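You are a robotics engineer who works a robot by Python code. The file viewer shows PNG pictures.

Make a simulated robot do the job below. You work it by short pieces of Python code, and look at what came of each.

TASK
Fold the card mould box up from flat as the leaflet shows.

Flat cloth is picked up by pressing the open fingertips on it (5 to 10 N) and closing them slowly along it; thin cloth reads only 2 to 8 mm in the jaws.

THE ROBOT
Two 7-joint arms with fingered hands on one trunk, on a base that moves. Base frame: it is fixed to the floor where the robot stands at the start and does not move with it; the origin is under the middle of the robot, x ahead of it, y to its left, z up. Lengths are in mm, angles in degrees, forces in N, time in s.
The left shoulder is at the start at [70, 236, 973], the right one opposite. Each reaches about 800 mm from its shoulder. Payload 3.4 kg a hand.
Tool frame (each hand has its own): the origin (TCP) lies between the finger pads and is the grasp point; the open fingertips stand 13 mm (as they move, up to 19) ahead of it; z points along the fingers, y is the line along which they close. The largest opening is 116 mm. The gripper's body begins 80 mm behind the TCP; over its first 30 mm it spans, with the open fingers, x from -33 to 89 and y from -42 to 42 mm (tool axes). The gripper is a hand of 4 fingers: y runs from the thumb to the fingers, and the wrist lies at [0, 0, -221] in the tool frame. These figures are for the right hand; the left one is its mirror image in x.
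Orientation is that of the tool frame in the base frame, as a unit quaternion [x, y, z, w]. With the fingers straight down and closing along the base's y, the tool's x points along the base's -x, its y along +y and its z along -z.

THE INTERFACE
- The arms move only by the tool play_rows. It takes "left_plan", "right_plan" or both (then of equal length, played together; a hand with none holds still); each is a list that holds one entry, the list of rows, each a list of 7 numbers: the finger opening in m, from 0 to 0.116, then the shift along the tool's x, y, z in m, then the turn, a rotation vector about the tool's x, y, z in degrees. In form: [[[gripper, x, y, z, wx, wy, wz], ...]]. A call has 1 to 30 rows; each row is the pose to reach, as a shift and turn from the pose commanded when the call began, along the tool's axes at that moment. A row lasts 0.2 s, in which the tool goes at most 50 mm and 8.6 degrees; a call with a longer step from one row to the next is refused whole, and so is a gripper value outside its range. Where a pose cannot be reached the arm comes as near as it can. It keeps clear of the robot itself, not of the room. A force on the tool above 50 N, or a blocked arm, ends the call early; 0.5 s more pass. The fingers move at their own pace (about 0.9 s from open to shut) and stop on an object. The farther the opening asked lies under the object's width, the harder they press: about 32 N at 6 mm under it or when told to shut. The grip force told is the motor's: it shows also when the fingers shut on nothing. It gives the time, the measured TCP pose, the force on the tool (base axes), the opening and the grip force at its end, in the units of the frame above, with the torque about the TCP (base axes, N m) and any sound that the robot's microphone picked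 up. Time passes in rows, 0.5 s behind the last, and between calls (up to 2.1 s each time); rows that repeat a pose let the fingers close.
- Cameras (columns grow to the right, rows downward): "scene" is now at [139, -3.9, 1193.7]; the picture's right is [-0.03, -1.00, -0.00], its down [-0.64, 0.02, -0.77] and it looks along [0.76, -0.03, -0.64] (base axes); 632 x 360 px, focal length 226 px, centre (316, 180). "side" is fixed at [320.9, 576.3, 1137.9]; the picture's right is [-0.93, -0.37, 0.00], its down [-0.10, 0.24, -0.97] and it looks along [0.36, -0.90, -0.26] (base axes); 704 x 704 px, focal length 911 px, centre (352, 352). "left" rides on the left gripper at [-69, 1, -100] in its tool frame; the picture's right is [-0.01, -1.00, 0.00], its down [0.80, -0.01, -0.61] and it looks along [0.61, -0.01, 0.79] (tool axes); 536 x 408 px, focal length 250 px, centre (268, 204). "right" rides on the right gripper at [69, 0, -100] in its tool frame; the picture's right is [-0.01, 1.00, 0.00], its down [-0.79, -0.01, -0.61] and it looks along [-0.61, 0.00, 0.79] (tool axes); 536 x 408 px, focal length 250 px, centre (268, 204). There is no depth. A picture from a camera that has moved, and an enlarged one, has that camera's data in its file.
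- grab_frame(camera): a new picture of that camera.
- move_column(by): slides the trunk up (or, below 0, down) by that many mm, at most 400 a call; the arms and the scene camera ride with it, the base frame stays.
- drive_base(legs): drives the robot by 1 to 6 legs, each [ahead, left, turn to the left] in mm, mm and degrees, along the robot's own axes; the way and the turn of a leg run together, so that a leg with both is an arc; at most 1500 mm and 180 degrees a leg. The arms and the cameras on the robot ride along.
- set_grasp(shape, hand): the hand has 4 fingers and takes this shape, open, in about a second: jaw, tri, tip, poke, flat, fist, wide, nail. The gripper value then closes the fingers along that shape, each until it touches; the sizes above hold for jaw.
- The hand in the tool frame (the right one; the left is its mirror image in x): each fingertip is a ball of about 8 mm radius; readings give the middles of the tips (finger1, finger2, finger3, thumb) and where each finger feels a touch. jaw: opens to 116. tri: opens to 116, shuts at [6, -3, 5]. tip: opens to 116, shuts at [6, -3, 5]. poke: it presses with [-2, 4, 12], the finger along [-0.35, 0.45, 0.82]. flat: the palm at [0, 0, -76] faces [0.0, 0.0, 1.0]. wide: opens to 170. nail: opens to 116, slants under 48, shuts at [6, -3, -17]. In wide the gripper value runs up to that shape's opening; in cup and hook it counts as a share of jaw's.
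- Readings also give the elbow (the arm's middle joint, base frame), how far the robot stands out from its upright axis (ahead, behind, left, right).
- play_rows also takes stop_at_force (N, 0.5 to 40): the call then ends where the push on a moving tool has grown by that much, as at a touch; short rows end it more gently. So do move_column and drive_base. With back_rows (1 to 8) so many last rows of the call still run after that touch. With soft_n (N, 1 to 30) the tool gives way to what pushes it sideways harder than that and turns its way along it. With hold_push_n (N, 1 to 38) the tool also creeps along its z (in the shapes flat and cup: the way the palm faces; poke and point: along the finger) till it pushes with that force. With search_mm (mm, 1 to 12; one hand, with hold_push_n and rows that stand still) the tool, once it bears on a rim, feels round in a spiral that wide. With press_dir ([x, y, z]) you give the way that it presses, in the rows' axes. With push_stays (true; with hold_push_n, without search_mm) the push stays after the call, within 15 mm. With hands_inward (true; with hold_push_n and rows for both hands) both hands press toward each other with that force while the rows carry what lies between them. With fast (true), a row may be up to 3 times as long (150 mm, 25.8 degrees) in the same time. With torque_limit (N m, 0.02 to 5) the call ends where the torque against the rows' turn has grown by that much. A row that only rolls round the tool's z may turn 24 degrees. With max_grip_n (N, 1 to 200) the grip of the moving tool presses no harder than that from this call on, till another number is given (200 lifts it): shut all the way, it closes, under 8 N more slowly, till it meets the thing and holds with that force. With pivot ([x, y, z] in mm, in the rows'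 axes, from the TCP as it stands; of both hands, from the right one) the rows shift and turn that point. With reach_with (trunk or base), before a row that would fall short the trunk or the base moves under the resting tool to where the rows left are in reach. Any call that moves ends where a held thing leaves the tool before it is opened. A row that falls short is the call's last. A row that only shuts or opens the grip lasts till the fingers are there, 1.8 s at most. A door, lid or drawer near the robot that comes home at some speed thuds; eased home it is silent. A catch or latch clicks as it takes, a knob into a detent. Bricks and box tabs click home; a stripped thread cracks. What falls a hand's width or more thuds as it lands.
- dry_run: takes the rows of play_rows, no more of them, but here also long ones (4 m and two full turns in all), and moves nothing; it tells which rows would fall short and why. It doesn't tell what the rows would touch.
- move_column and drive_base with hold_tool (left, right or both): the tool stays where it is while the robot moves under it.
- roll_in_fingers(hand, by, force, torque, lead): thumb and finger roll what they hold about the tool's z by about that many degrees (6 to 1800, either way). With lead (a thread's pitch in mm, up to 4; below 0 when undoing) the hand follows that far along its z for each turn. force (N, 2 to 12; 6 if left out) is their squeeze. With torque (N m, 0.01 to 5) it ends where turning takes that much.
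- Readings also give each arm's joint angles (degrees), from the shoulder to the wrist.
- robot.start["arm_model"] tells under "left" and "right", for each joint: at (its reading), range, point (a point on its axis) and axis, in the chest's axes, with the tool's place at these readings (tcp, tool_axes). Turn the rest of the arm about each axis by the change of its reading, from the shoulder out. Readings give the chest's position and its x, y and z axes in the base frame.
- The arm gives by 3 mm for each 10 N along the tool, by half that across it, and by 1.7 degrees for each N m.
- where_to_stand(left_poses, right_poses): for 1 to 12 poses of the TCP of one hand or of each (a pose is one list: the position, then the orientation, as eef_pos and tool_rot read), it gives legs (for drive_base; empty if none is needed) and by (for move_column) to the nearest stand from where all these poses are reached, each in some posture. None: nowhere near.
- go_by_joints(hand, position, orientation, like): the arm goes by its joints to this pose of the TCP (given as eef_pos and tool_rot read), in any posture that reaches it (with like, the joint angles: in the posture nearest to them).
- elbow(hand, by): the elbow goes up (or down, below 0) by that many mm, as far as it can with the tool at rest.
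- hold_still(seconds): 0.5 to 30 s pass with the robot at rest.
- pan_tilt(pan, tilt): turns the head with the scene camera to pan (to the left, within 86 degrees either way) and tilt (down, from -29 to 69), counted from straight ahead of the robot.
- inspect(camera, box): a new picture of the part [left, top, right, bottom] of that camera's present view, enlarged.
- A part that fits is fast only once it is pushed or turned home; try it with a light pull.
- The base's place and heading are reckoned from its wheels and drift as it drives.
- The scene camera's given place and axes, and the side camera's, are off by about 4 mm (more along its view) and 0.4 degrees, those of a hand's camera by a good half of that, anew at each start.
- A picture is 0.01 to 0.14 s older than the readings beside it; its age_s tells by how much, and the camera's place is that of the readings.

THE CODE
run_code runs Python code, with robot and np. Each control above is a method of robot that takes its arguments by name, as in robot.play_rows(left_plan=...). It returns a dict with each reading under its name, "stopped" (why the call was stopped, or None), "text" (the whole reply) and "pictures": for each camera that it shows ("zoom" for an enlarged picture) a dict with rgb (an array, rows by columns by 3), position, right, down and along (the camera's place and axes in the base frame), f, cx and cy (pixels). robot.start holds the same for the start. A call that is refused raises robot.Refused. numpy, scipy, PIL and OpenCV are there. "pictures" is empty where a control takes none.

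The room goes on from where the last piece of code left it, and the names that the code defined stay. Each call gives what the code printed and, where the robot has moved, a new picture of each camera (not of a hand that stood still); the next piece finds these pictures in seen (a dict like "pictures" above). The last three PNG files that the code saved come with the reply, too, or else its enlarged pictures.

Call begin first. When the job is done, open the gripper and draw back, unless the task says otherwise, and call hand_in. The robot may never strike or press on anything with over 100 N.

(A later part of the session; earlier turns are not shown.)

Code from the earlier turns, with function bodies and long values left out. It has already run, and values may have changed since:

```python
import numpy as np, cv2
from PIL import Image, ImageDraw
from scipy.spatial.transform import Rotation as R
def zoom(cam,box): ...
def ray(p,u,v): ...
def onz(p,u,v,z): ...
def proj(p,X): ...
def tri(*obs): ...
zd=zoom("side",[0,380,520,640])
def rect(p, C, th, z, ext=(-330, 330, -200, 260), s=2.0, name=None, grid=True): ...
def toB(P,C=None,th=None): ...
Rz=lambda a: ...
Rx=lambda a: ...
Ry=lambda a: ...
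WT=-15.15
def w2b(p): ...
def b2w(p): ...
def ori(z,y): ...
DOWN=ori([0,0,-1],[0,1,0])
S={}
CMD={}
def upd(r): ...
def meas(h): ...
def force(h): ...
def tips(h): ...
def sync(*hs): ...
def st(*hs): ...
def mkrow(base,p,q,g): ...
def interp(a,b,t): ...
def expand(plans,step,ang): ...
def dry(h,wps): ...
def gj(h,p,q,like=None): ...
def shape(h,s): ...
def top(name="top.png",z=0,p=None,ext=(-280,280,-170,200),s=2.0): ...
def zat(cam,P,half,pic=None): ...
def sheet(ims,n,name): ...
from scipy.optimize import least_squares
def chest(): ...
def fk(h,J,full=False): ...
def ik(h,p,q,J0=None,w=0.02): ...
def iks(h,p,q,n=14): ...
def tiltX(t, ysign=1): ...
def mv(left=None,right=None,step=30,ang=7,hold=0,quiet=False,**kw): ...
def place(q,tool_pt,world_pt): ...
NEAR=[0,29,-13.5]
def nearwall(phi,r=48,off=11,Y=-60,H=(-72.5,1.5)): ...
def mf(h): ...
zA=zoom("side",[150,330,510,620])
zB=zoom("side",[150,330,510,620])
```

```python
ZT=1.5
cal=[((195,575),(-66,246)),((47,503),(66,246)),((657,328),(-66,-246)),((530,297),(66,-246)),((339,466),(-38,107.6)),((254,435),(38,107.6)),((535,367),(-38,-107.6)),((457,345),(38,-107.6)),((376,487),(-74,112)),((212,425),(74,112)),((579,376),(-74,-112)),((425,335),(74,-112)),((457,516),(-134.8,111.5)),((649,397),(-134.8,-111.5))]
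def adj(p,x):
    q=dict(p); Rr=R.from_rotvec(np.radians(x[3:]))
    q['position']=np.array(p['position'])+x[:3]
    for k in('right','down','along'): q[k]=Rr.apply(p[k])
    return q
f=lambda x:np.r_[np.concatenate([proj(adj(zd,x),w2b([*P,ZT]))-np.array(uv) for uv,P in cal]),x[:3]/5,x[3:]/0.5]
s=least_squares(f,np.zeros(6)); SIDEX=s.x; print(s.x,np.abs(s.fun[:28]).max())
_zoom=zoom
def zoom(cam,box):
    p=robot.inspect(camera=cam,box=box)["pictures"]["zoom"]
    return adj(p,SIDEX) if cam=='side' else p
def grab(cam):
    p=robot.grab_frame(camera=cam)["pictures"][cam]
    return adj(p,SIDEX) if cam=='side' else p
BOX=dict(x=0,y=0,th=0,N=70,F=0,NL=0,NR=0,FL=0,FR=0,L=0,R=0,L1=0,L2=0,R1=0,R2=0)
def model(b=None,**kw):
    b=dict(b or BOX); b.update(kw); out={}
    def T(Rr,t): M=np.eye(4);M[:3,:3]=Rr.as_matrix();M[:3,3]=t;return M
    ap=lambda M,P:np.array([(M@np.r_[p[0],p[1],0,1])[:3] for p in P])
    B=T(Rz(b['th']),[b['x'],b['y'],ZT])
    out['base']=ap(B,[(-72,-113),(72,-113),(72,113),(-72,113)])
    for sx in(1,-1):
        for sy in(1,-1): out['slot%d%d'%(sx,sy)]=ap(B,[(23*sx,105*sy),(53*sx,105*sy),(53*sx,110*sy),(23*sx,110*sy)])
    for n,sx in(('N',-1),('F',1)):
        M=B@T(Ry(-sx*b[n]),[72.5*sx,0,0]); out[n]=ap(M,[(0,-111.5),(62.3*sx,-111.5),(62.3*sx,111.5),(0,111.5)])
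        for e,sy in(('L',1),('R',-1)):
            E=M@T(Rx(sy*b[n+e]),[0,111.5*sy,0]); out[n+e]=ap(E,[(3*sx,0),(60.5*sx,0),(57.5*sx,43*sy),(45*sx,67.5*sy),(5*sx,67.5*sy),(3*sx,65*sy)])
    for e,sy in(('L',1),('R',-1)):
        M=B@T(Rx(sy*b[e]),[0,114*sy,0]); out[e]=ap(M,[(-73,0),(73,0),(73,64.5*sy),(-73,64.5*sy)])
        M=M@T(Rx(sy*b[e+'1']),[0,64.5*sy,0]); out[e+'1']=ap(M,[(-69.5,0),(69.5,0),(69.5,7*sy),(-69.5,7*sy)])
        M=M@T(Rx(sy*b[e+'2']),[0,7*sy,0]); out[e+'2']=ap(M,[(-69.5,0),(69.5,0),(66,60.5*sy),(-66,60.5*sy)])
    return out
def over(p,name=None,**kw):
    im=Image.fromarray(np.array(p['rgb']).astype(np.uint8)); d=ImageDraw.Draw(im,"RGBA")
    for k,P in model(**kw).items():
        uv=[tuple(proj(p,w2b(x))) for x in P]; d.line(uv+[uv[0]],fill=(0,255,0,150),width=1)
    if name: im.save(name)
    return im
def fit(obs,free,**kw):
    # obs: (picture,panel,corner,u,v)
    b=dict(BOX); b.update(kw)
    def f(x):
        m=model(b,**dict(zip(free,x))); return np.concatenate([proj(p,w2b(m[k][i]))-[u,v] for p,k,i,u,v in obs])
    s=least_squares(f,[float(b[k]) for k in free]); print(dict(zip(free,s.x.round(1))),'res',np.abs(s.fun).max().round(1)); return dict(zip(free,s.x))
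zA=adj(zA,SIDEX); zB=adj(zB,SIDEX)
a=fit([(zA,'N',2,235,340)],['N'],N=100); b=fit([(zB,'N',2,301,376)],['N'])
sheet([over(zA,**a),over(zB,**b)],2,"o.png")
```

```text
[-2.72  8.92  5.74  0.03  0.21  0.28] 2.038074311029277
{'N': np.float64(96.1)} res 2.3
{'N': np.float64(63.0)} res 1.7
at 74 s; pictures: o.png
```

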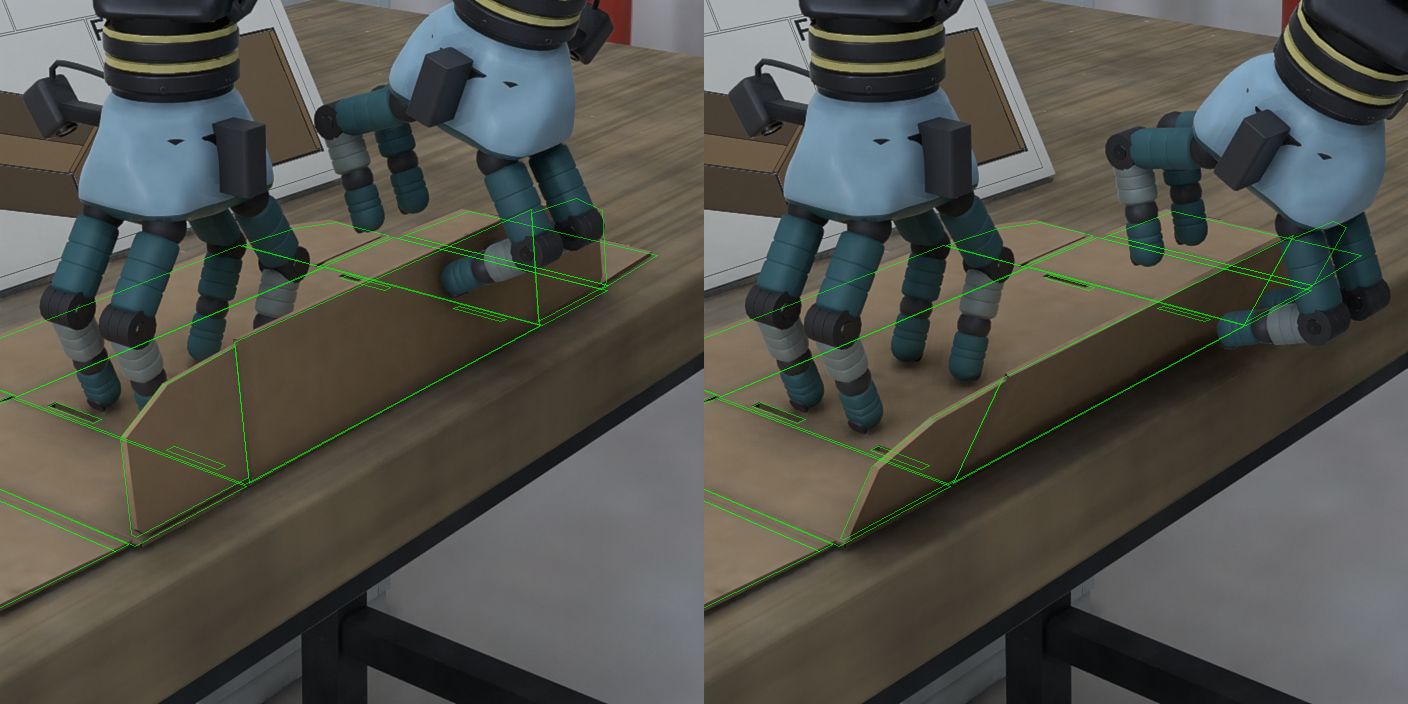

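```python
def over(p,name=None,tp=True,**kw):
    im=Image.fromarray(np.array(p['rgb']).astype(np.uint8)); d=ImageDraw.Draw(im,"RGBA")
    for k,P in model(**kw).items():
        Pb=[w2b(x) for x in P]
        if min((x-np.array(p['position']))@np.array(p['along']) for x in Pb)<10: continue
        uv=[tuple(proj(p,x)) for x in Pb]; d.line(uv+[uv[0]],fill=(0,255,0,130),width=1)
    if tp:
        for h in('left','right'):
            for t in tips(h):
                X=w2b(t); z=(X-np.array(p['position']))@np.array(p['along'])
                if z<20: continue
                u,v=proj(p,X); rr=8*p['f']/z; d.ellipse([u-rr,v-rr,u+rr,v+rr],outline=(255,0,0,200))
    if name: im.save(name)
    return im
BOX['N']=63
over(zoom("side",[170,380,470,560]),"o1.png"); over(zoom("scene",[250,130,390,220]),"o2.png"); over(zoom("right",[0,0,536,408]),"o3.png")
```

```text
at 74 s; pictures: o1.png, o2.png, o3.png
```

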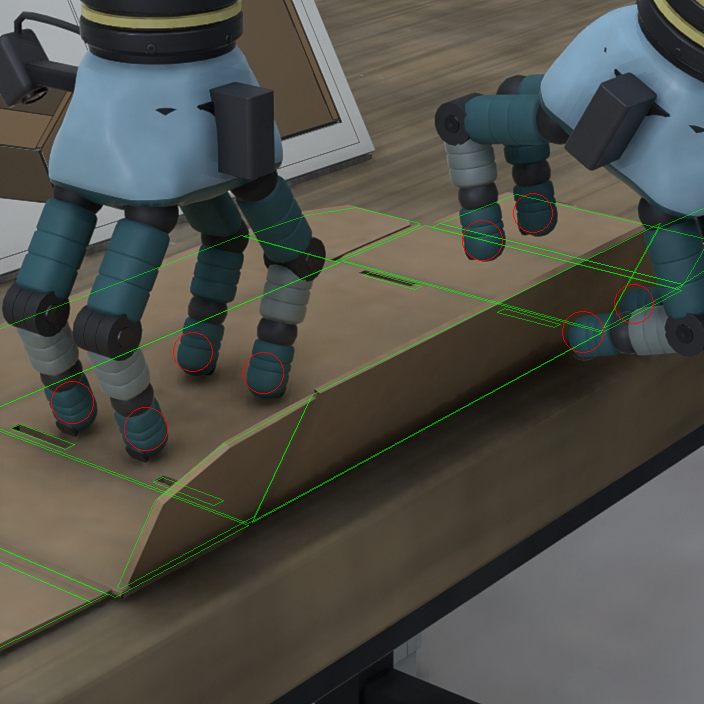

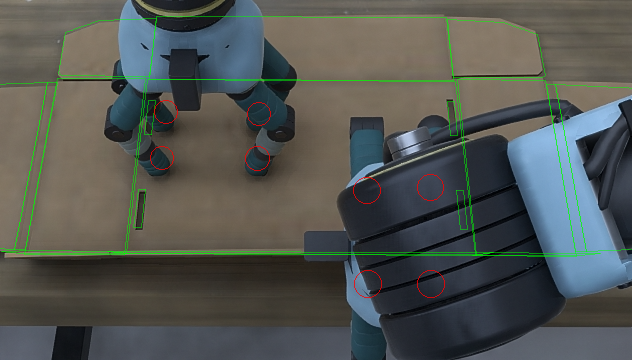

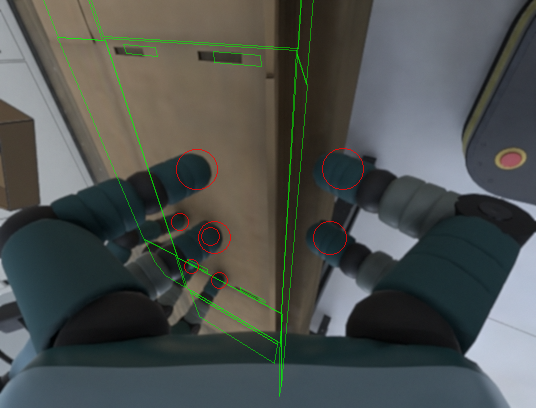

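```python
HN=(-67.5,1.5)
def nfold(seq,rr=46):
    for phi in seq:
        q=tiltX(np.interp(phi,[60,90,130],[30,25,12]),-1)
        r=mv(right=[(place(q,NEAR,nearwall(phi,r=rr,H=HN)),q,48)],step=5,hold=2,quiet=True)
        print(phi,mf('right'),mf('left'),bool(r.get('right_touch')),tips('right')[0])
nfold([70,90,105,118,130])
zA=zoom("side",[150,330,510,620])
nfold([110,90,70])
zB=zoom("side",[150,330,510,620])
sheet([over(zA,tp=False,N=122),over(zB,tp=False,N=88)],2,"o.png")
```

```text
70 [ 0.  0. -0.] [ 1.5  0.1 20.1] True [-96.52 -77.13  43.14]
90 [-2.4  0.7 -1. ] [ 1.4  0.1 20.2] True [-80.4  -77.6   47.68]
105 [-3.8 -0.1 -0.6] [ 2.2 -0.2 19.6] True [-68.58 -76.27  49.64]
118 [-4.6  0.6  0.5] [ 2.5 -0.2 19.3] True [-58.6  -76.52  48.86]
130 [-5.6  0.9  0.9] [ 2.5 -0.2 19.7] True [-48.55 -77.27  45.26]
110 [-2.3  0.1 -0.6] [ 1.2  0.1 19.7] True [-64.3  -75.66  48.94]
90 [-0.4 -0.1 -0. ] [ 1.5 -0.1 20.6] False [-78.68 -77.36  48.14]
70 [ 0.5 -0.3 -0. ] [ 1.1  1.1 19.6] False [-95.18 -77.1   41.76]
at 85 s; pictures: scene, right, side, o.png
```

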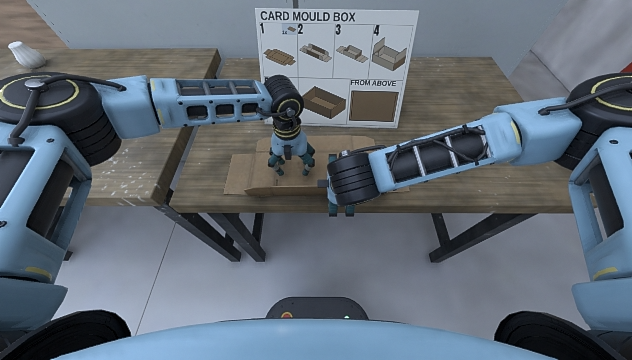

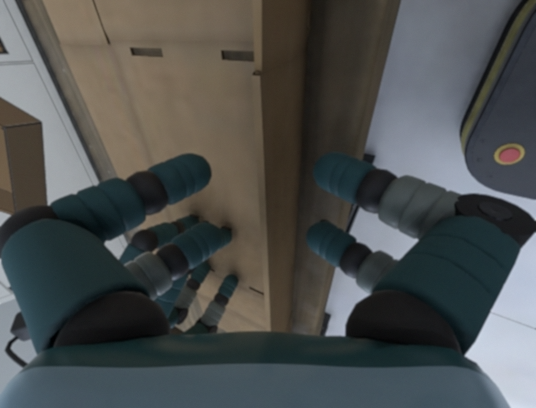

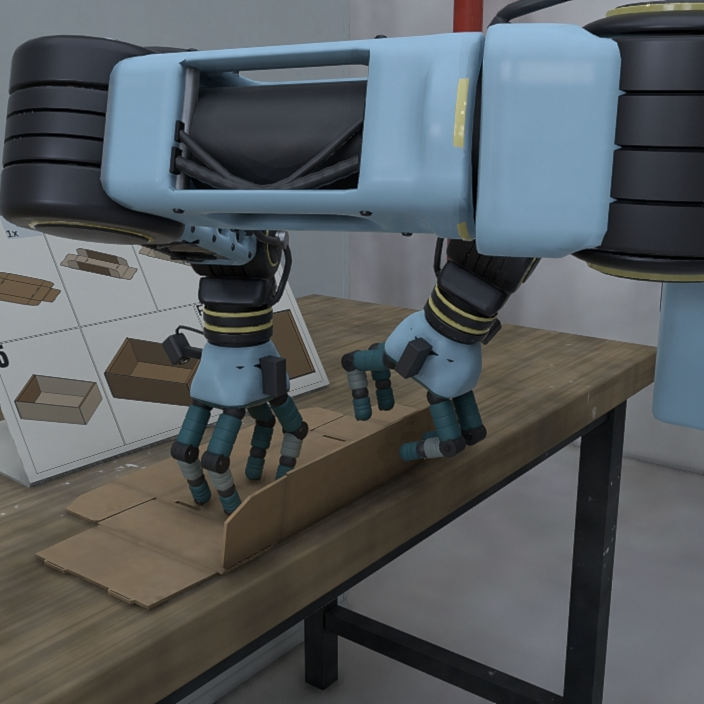

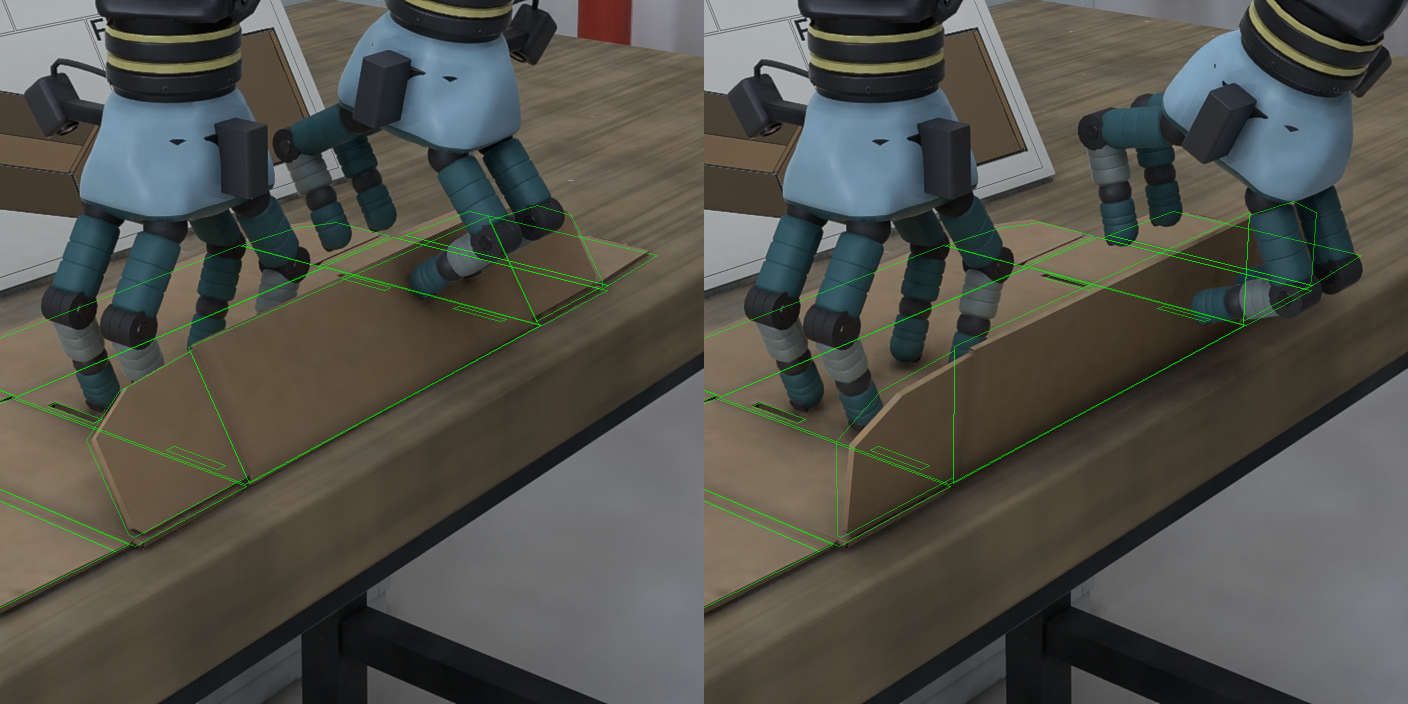

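```python
nfold([100,125,136,145])
zA=zoom("side",[150,330,510,620])
nfold([120,95,75])
zB=zoom("side",[150,330,510,620])
sheet([over(zA,tp=False,N=134),over(zB,tp=False,N=88)],2,"o.png")
```

```text
100 [-1.3  0.1 -1. ] [ 1.1  0.9 20.5] True [-72.03 -74.52  50.17]
125 [-4.   1.7  0.2] [ 2.3  0.  20. ] True [-51.93 -77.33  45.18]
136 [-5.7  0.8  1.5] [ 2.7 -0.1 19.2] True [-43.24 -76.42  41.63]
145 [-7.8  1.6  4.7] [ 4.4 -0.6 18.7] True [-39.36 -77.57  39.08]
120 [-1.2 -0.3  0.4] [ 1.8  1.4 20.1] True [-54.68 -75.2   46.56]
95 [ 0. -0.  0.] [ 1.8  1.2 20.3] False [-74.91 -76.71  47.23]
75 [-0.  -0.1  0.1] [ 1.7  0.4 19.9] False [-90.66 -77.29  41.02]
at 97 s; pictures: scene, right, side, o.png
```

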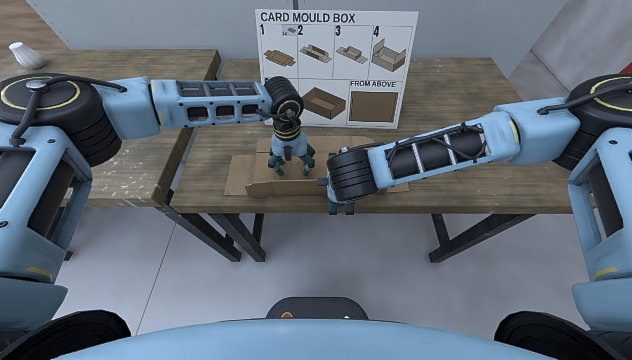

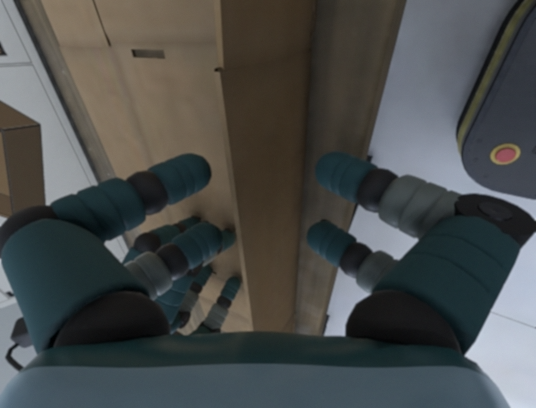

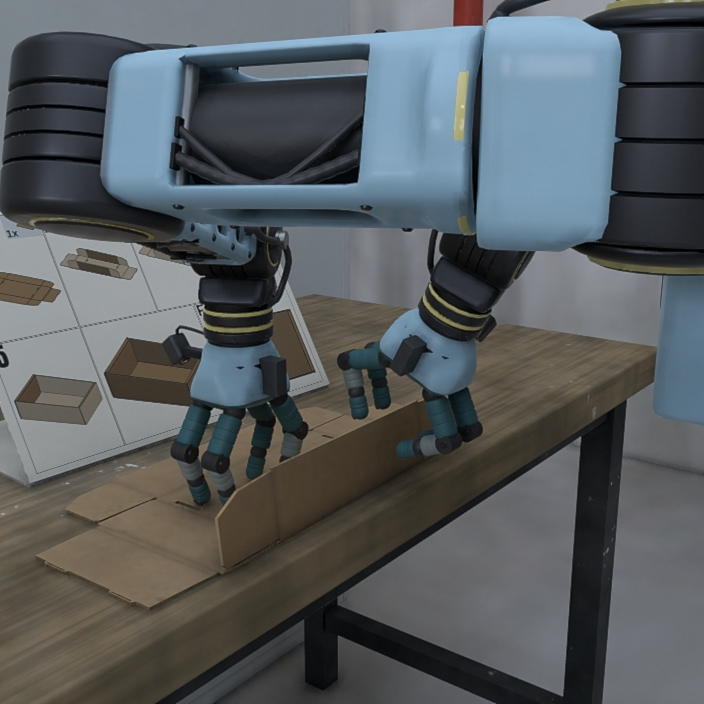

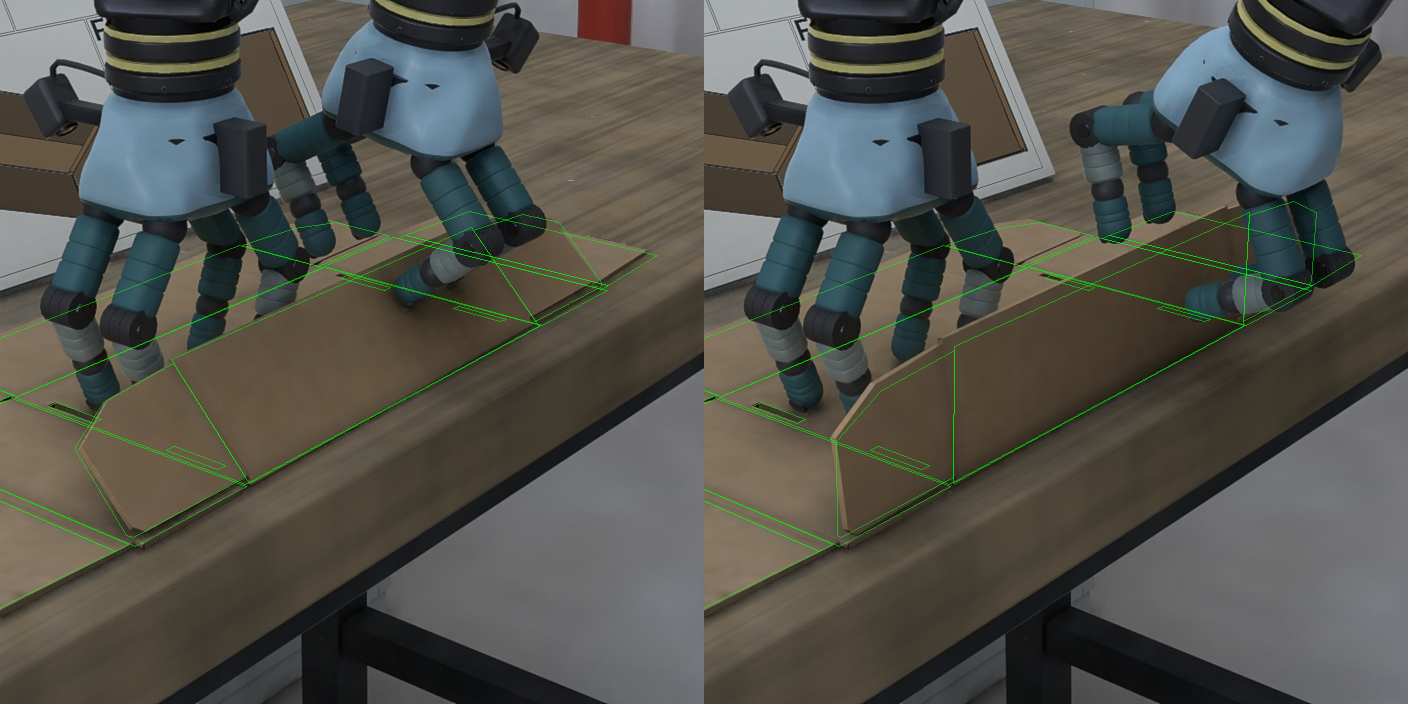

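```python
q=tiltX(20,-1)
mv(right=[(place(q,NEAR,[-88,-60,60]),q,48),(place(q,NEAR,[-88,-70,110]),q,48),([-40,-200,130],tiltX(0,-1),48)],step=15,quiet=True)
r=mv(left=[(None,None,50)],hold=4,hold_push_n=8,quiet=True)
p=CMD['left'][0].copy()
r=mv(left=[(p+[-25,0,0],DOWN,50)],step=3,hold=2,hold_push_n=8,push_stays=True)
top()
```

```text
>> left_mean force: [3.02, -0.6, 7.56] | left_still pressing with: 8 | left_touch: [[-17.3, 35.5, 13.0], [19.4, 35.4, 13.2], [19.3, -35.1, 13.0], [-13.9, -36.7, 12.9]] | right_mean force: [-0.03, -0.21, -0.34] | left joints allow a turn about the tool's z of: [150.0, -190.0]
left p [-8.1 62.5 16.5] z [ 0.  0. -1.] y [0. 1. 0.] F [3.3 1.1 7.9] open 50.7 grip 0.1 J [92, 24, -107, 94, -90, 73, -21]
at 105 s; pictures: scene, right, left, side, top.png
```

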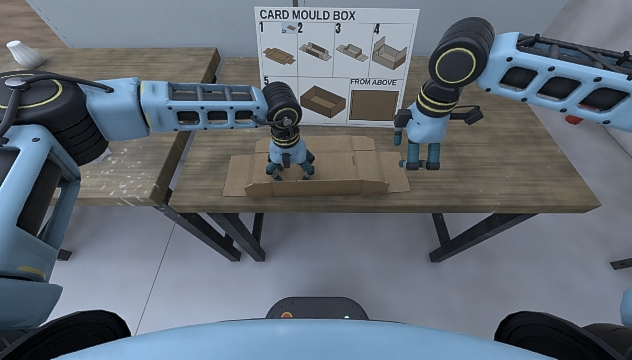

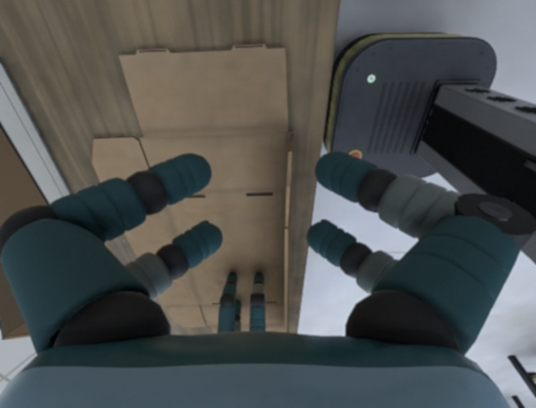

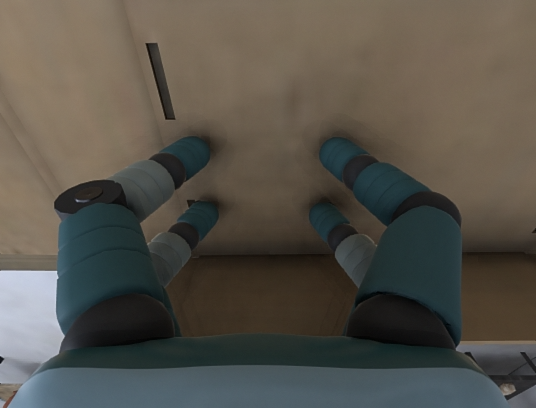

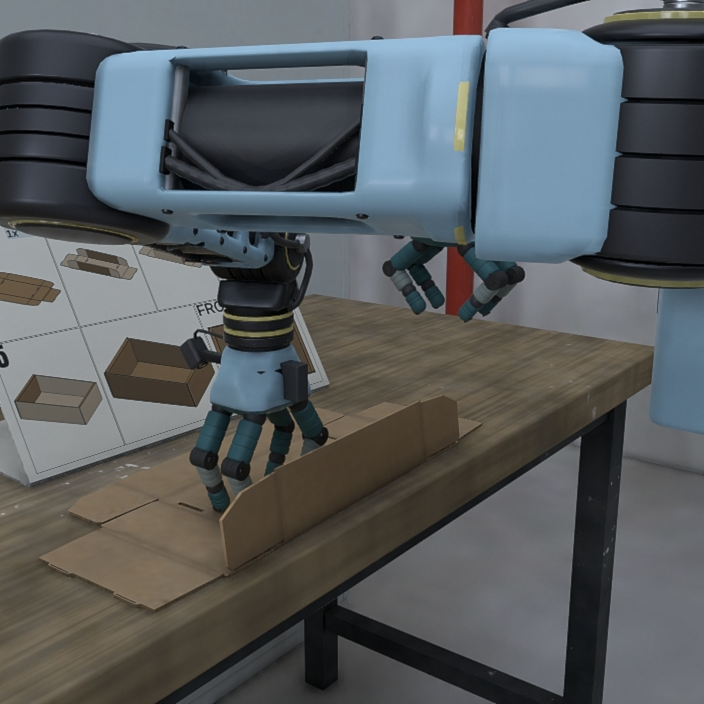

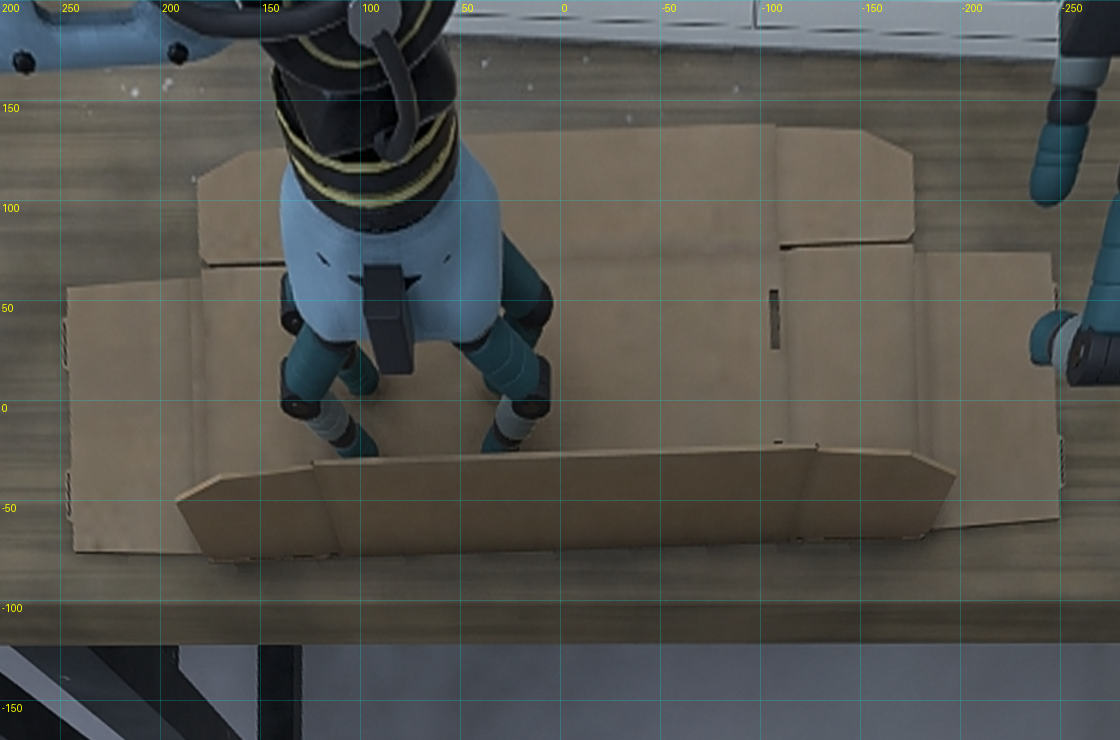

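```python
mv(left=[([-5,62,35],DOWN,50),([10,0,35],DOWN,116)],step=10,hold=3,quiet=True)
r=mv(left=[([10,0,8],DOWN,116)],step=2,stop_at_force=3,quiet=True)
r=mv(left=[(None,None,116)],hold=4,hold_push_n=6)
p=CMD['left'][0].copy()
r=mv(left=[(p+[-20,0,0],Rz(1.8)*DOWN,116)],step=3,hold=2,hold_push_n=6,push_stays=True)
top()
```

```text
STOPPED stopped in row 11 (left hand): the force on the tool changed by as much as was asked; the commanded pose now lies on the row's line, as far along as the tool got
  >> left_mean force: [-0.45, 0.41, 3.79] | left_touch: [[-18.2, 66.3, 10.5], [19.0, 65.7, 10.9], [18.6, -65.6, 11.0], [-18.7, -66.2, 10.4]] | right_mean force: [-0.09, 0.23, 0.15] | left joints allow a turn about the tool's z of: [150.0, -190.0]
left p [ 8.4  0.5 13.9] z [-0. -0. -1.] y [ 0.  1. -0.] F [-0.2 -0.5  6. ] open 115.3 grip 0.0 J [89, 11, -105, 80, -88, 75, -22]
  >> left_mean force: [2.08, -1.12, 6.15] | left_still pressing with: 6 | left_touch: [[-18.5, 65.8, 11.7], [19.9, 66.4, 10.9], [19.0, -65.7, 11.3], [-18.9, -66.5, 10.6]] | right_mean force: [0.05, -0.02, -0.24] | left joints allow a turn about the tool's z of: [150.0, -190.0]
left p [-10.3  -0.1  14.7] z [ 0.  0. -1.] y [-0.04  1.    0.  ] F [ 2.7 -1.1  5.1] open 114.8 grip 0.1 J [90, 13, -106, 85, -89, 74, -16]
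at 114 s; pictures: scene, left, side, top.png
```

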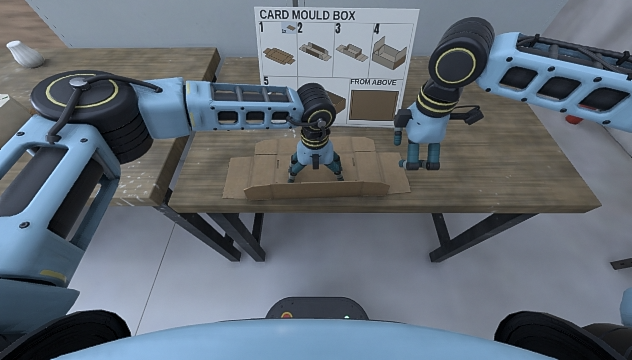

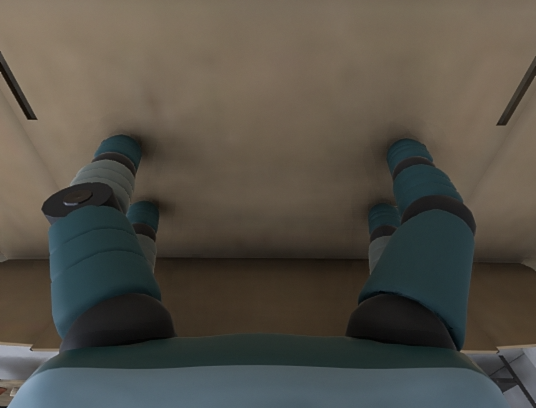

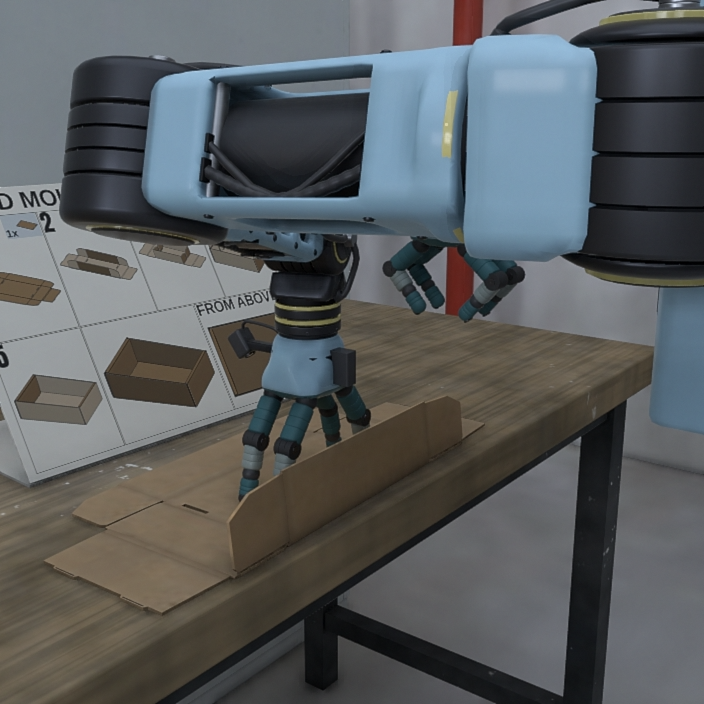

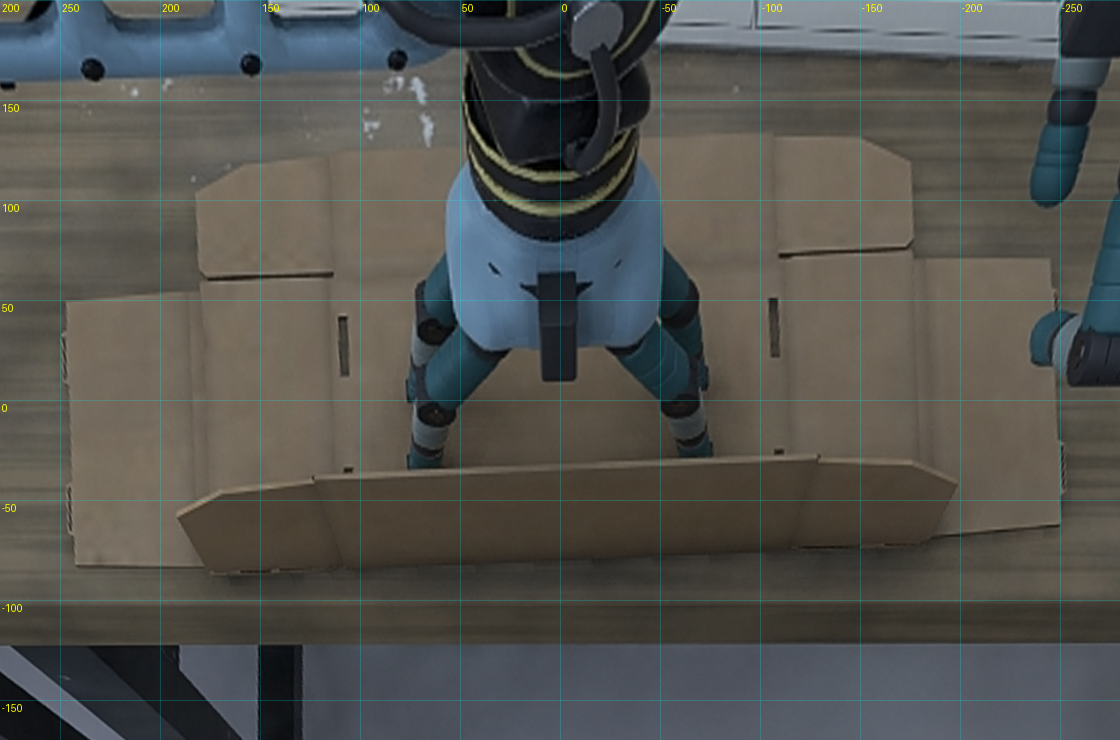

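```python
mv(left=[([-10,0,42],DOWN,116),([-40,0,42],DOWN,116)],step=10,quiet=True)
mv(left=[([-61,0,42],DOWN,116)],step=3,hold=1)
mv(left=[([-30,0,42],DOWN,116),([-20,0,110],DOWN,116)],step=10,quiet=True)
top()
```

```text
>> left joints allow a turn about the tool's z of: [160.0, -180.0]
left p [-62.2   0.2  40.1] z [-0.  0. -1.] y [-0.  1.  0.] F [ 0.3 -0.   0.2] open 115.9 grip 0.1 J [93, 17, -104, 100, -89, 76, -8]
at 120 s; pictures: scene, left, side, top.png
```

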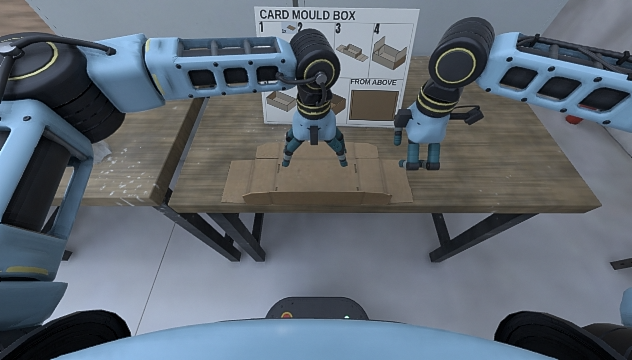

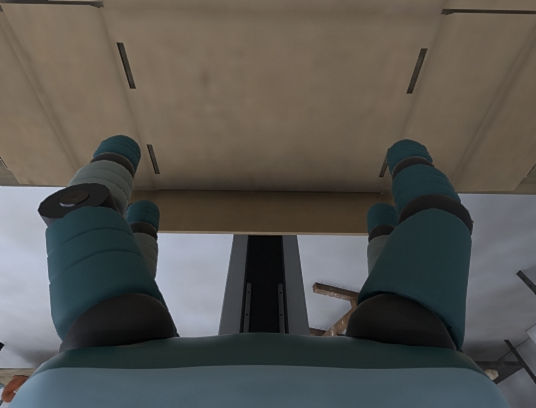

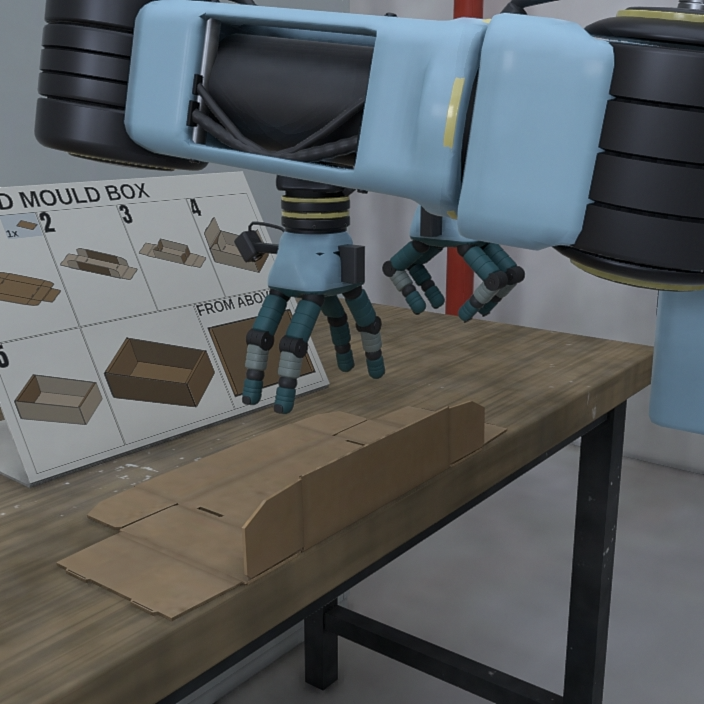

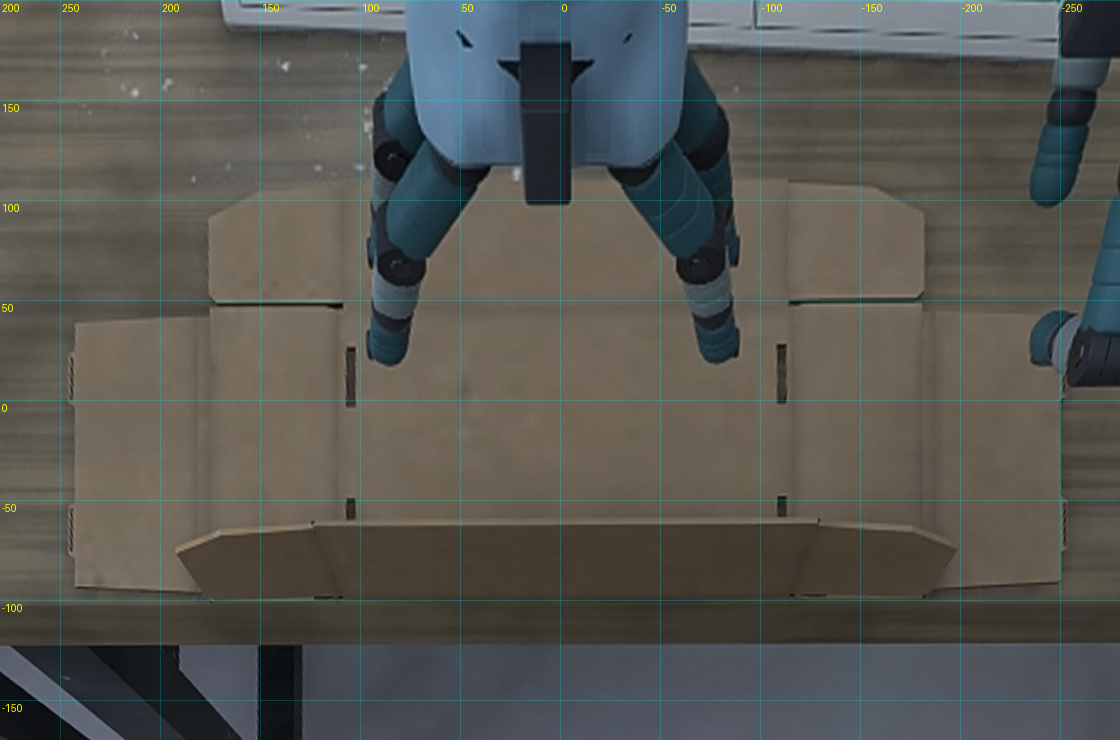

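```python
BOX.update(x=-25.5,y=-3,th=0.3,N=93)
def press(h,p,q,g,F,z0=40):
    mv(**{h:[([p[0],p[1],z0],q,g)]},step=15,hold=2,quiet=True)
    mv(**{h:[([p[0],p[1],p[2]],q,g)]},step=3,stop_at_force=4,quiet=True)
    return mv(**{h:[(None,None,g)]},hold=5,hold_push_n=F,push_stays=True)
mv(left=[([-35,60,110],DOWN,50)],hold=2,quiet=True)
press('left',[-35,60,8],DOWN,50,18)
FAR=[0,-29,-13.5]
q=tiltX(-12,-1)
mv(right=[(place(q,FAR,[124,-65,90]),q,48),(place(q,FAR,[124,-65,30]),q,48)],step=20)
print(tips('right'))
over(zoom("side",[150,330,450,560]),"o1.png")
```

```text
STOPPED stopped in row 10 (left hand): the force on the tool changed by as much as was asked; the commanded pose now lies on the row's line, as far along as the tool got
  >> left_mean force: [0.1, 1.13, 16.04] | left_still pressing with: 18 | left_touch: [[-18.0, 36.2, 13.5], [19.3, 36.2, 14.1], [19.0, -36.0, 14.1], [-16.9, -35.5, 14.3]] | right_mean force: [-0.02, 0.12, 0.11] | left joints allow a turn about the tool's z of: [150.0, -190.0]
left p [-36.6  60.3  16.7] z [ 0.  0. -1.] y [-0.  1.  0.] F [-1.5  1.8 17.2] open 49.2 grip 0.1 J [91, 26, -106, 100, -92, 74, -16]
  >> left_still pressing with: 18 | left_touch: [[-17.9, 35.5, 12.8], [18.6, 35.4, 12.7], [19.6, -35.6, 13.4], [-21.0, -36.1, 13.6]] | right joints allow a turn about the tool's z of: [320.0, -20.0]
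right p [ 93.7 -63.9  23.5] z [-0.21 -0.   -0.98] y [-0.98 -0.    0.21] F [ 0.6 -0.3 -0.5] open 47.5 grip 0.0 J [83, -2, -96, 30, 97, -91, -148]
[[ 68.89 -82.68  41.87]
 [ 67.66 -44.58  42.44]
 [123.37 -45.29  30.87]
 [125.23 -83.09  30.87]]
at 132 s; pictures: scene, right, left, side, o1.png
```

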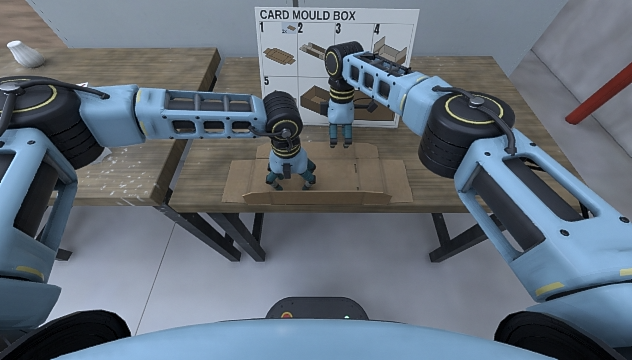

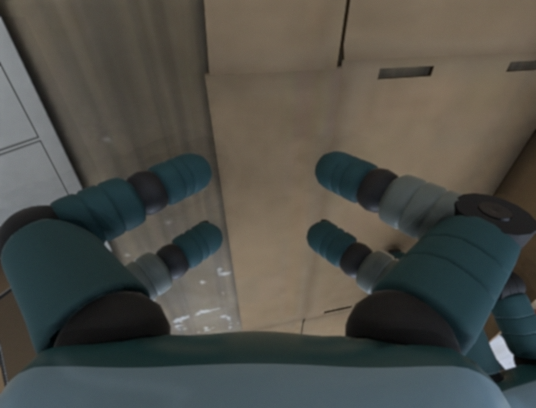

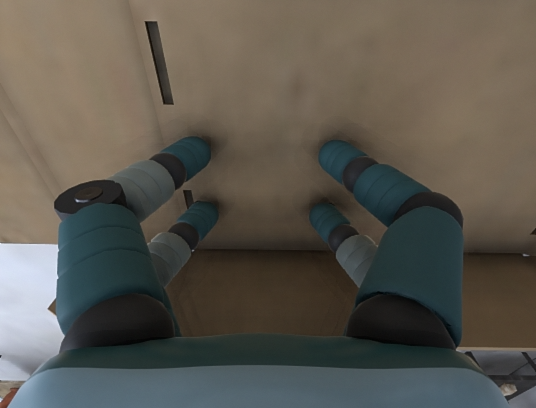

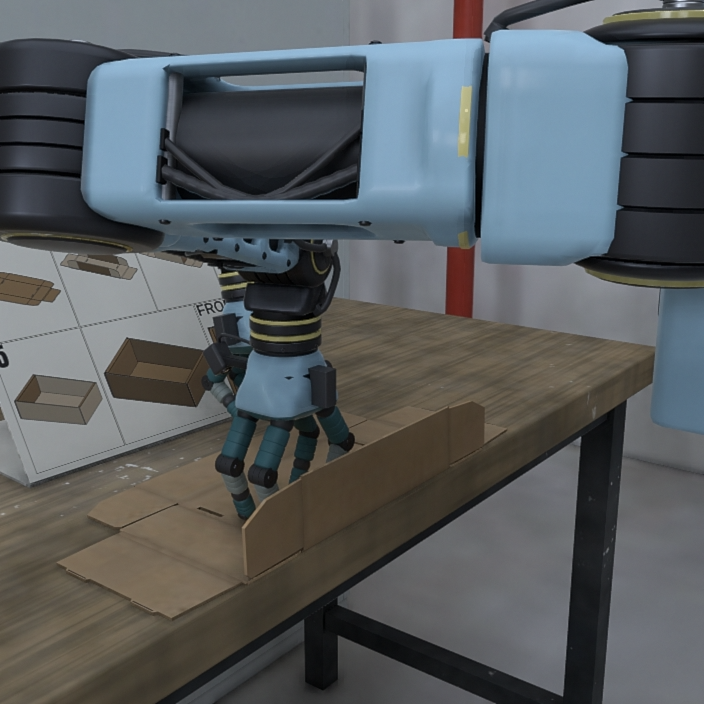

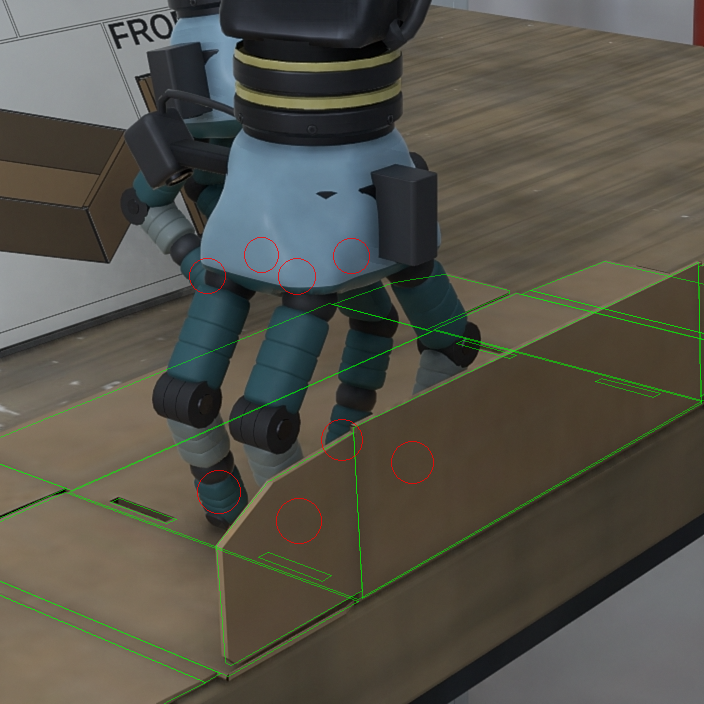

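```python
mv(right=[(place(q,FAR,[128,-65,20]),q,48)],step=10,quiet=True)
mv(right=[(place(q,FAR,[128,-65,0]),q,48)],step=2,stop_at_force=2.5)
dn=q.inv().apply([0,0,-1]).tolist()
r=mv(right=[(None,None,48)],hold=4,hold_push_n=3,press_dir=dn); print(tips('right'))
for i in range(6):
    p=CMD['right'][0].copy()
    r=mv(right=[(p+[-3.5,0,0],q,48)],step=2,hold=2,hold_push_n=3,press_dir=dn,quiet=True)
    print(tips('right')[2:].round(1).tolist(),mf('right'),r.get('right_touch'))
    if mf('right')[0]>4: break
zoom("right",[120,110,320,290]);
```

```text
>> left_still pressing with: 18 | left_touch: [[-18.7, 36.4, 12.9], [18.2, 37.0, 12.7], [18.3, -36.1, 13.3], [-17.9, -35.8, 13.3]] | right_touch: [-, -, [-22.2, -27.9, -4.7], [15.8, -27.7, -3.7]] | right joints allow a turn about the tool's z of: [330.0, -20.0] | stopped in row 8 (right hand): the force on the tool changed by as much as was asked; the commanded pose now lies on the row's line, as far along as the tool got
STOPPED stopped in row 8 (right hand): the force on the tool changed by as much as was asked; the commanded pose now lies on the row's line, as far along as the tool got
right p [ 96.8 -63.2   2.7] z [-0.2  -0.01 -0.98] y [-0.98 -0.    0.2 ] F [-0.6 -0.3  1.2] open 48.2 grip 0.0 J [80, -9, -96, 15, 96, -90, -155]
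  >> left_mean force: [-0.18, -0.67, 17.63] | left_still pressing with: 18 | left_touch: [[-18.4, 36.5, 13.3], [19.7, 36.2, 12.7], [18.7, -37.0, 12.9], -] | right_mean force: [0.49, 0.52, 2.67] | right_touch: [-, -, [-21.2, -28.3, -3.9], [17.1, -27.2, -4.7]] | right joints allow a turn about the tool's z of: [330.0, -20.0]
right p [ 96.8 -63.5   2.6] z [-0.2  -0.01 -0.98] y [-0.98 -0.    0.2 ] F [1.2 0.9 2.6] open 47.8 grip 0.1 J [80, -9, -96, 17, 96, -90, -155]
[[ 71.8  -82.13  20.84]
 [ 70.66 -44.03  21.28]
 [127.87 -44.42  10.04]
 [128.07 -81.71  10.51]]
[[124.7, -44.9, 9.5], [125.0, -82.6, 9.3]] [0.9 0.3 2.9] [None, None, [-17.0, -28.6, -4.6], [19.7, -29.4, -3.6]]
[[122.0, -45.9, 10.9], [122.5, -82.9, 10.0]] [0.7 0.7 3.3] [None, None, [-16.9, -28.3, -3.9], [18.5, -28.0, -4.2]]
[[117.4, -44.0, 9.7], [116.4, -82.6, 9.5]] [2.  0.6 2.8] [None, None, [-19.8, -27.8, -5.5], [17.0, -27.1, -6.2]]
[[115.9, -46.5, 10.6], [115.1, -85.1, 10.2]] [ 6.4 -0.3  4.6] [None, None, [-19.3, -29.4, -5.1], [18.3, -29.4, -5.6]]
at 143 s; pictures: scene, right, side, 134_zoom.png
```

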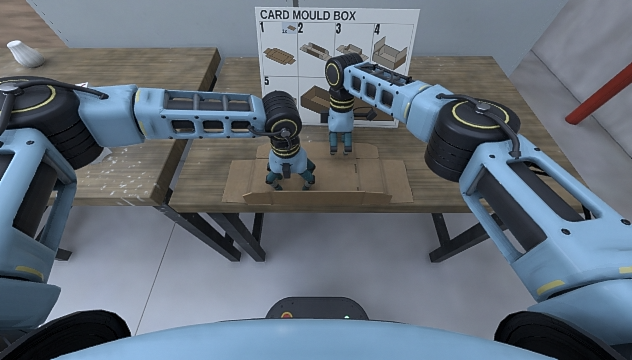

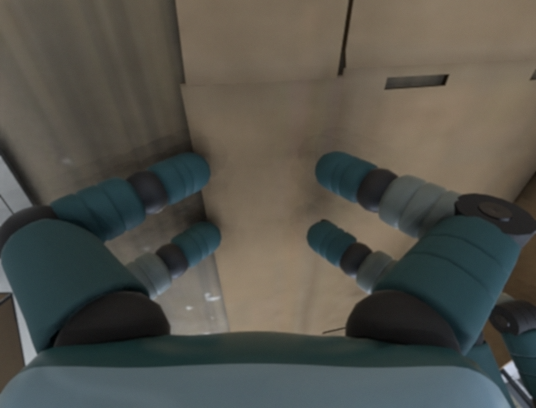

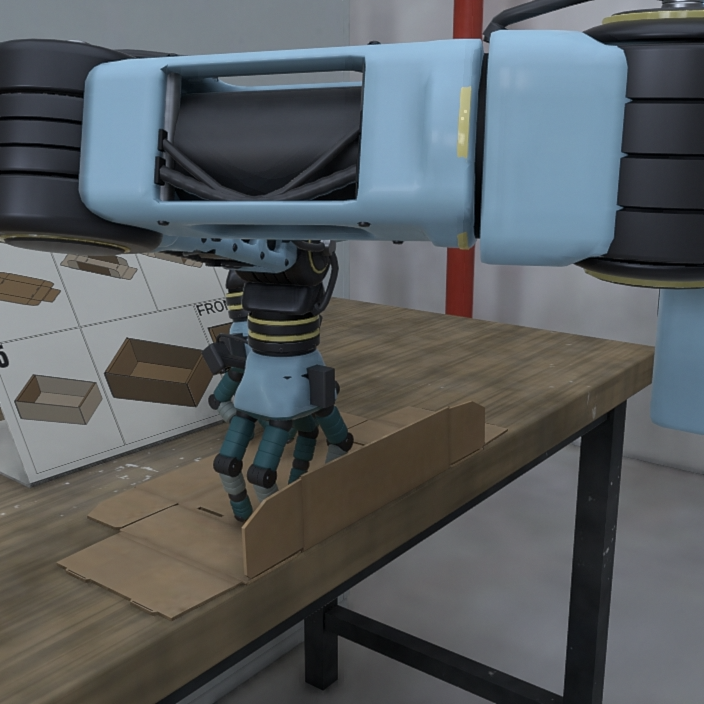

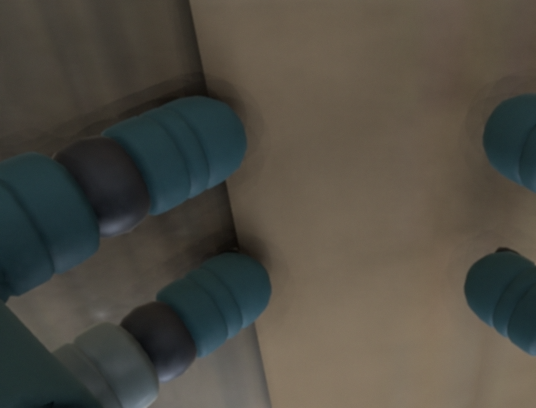

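```python
back=q.inv().apply([-1,0,0]).tolist()
for i in range(3):
    p=CMD['right'][0].copy()
    r=mv(right=[(p+[0,0,3],q,48)],step=1,hold=2,hold_push_n=6,press_dir=back,quiet=True)
    print(tips('right')[2:].round(1).tolist(),mf('right'),r.get('right_touch'))
    if mf('right')[0]<2: break
zoom("right",[120,110,320,290]);
```

```text
[[113.3, -46.8, 12.1], [112.3, -85.4, 11.7]] [ 4.8 -1.1 -0.6] [None, None, [-19.9, -29.1, -4.7], [17.0, -28.0, -5.2]]
[[113.4, -46.8, 14.0], [113.1, -84.4, 14.3]] [ 5.3 -1.5 -1.2] [None, None, [-19.7, -28.2, -4.9], [16.7, -27.7, -5.0]]
[[110.3, -46.4, 16.6], [110.4, -83.9, 17.2]] [-0.3  0.  -0.1] None
at 148 s; pictures: scene, right, side, 139_zoom.png
```

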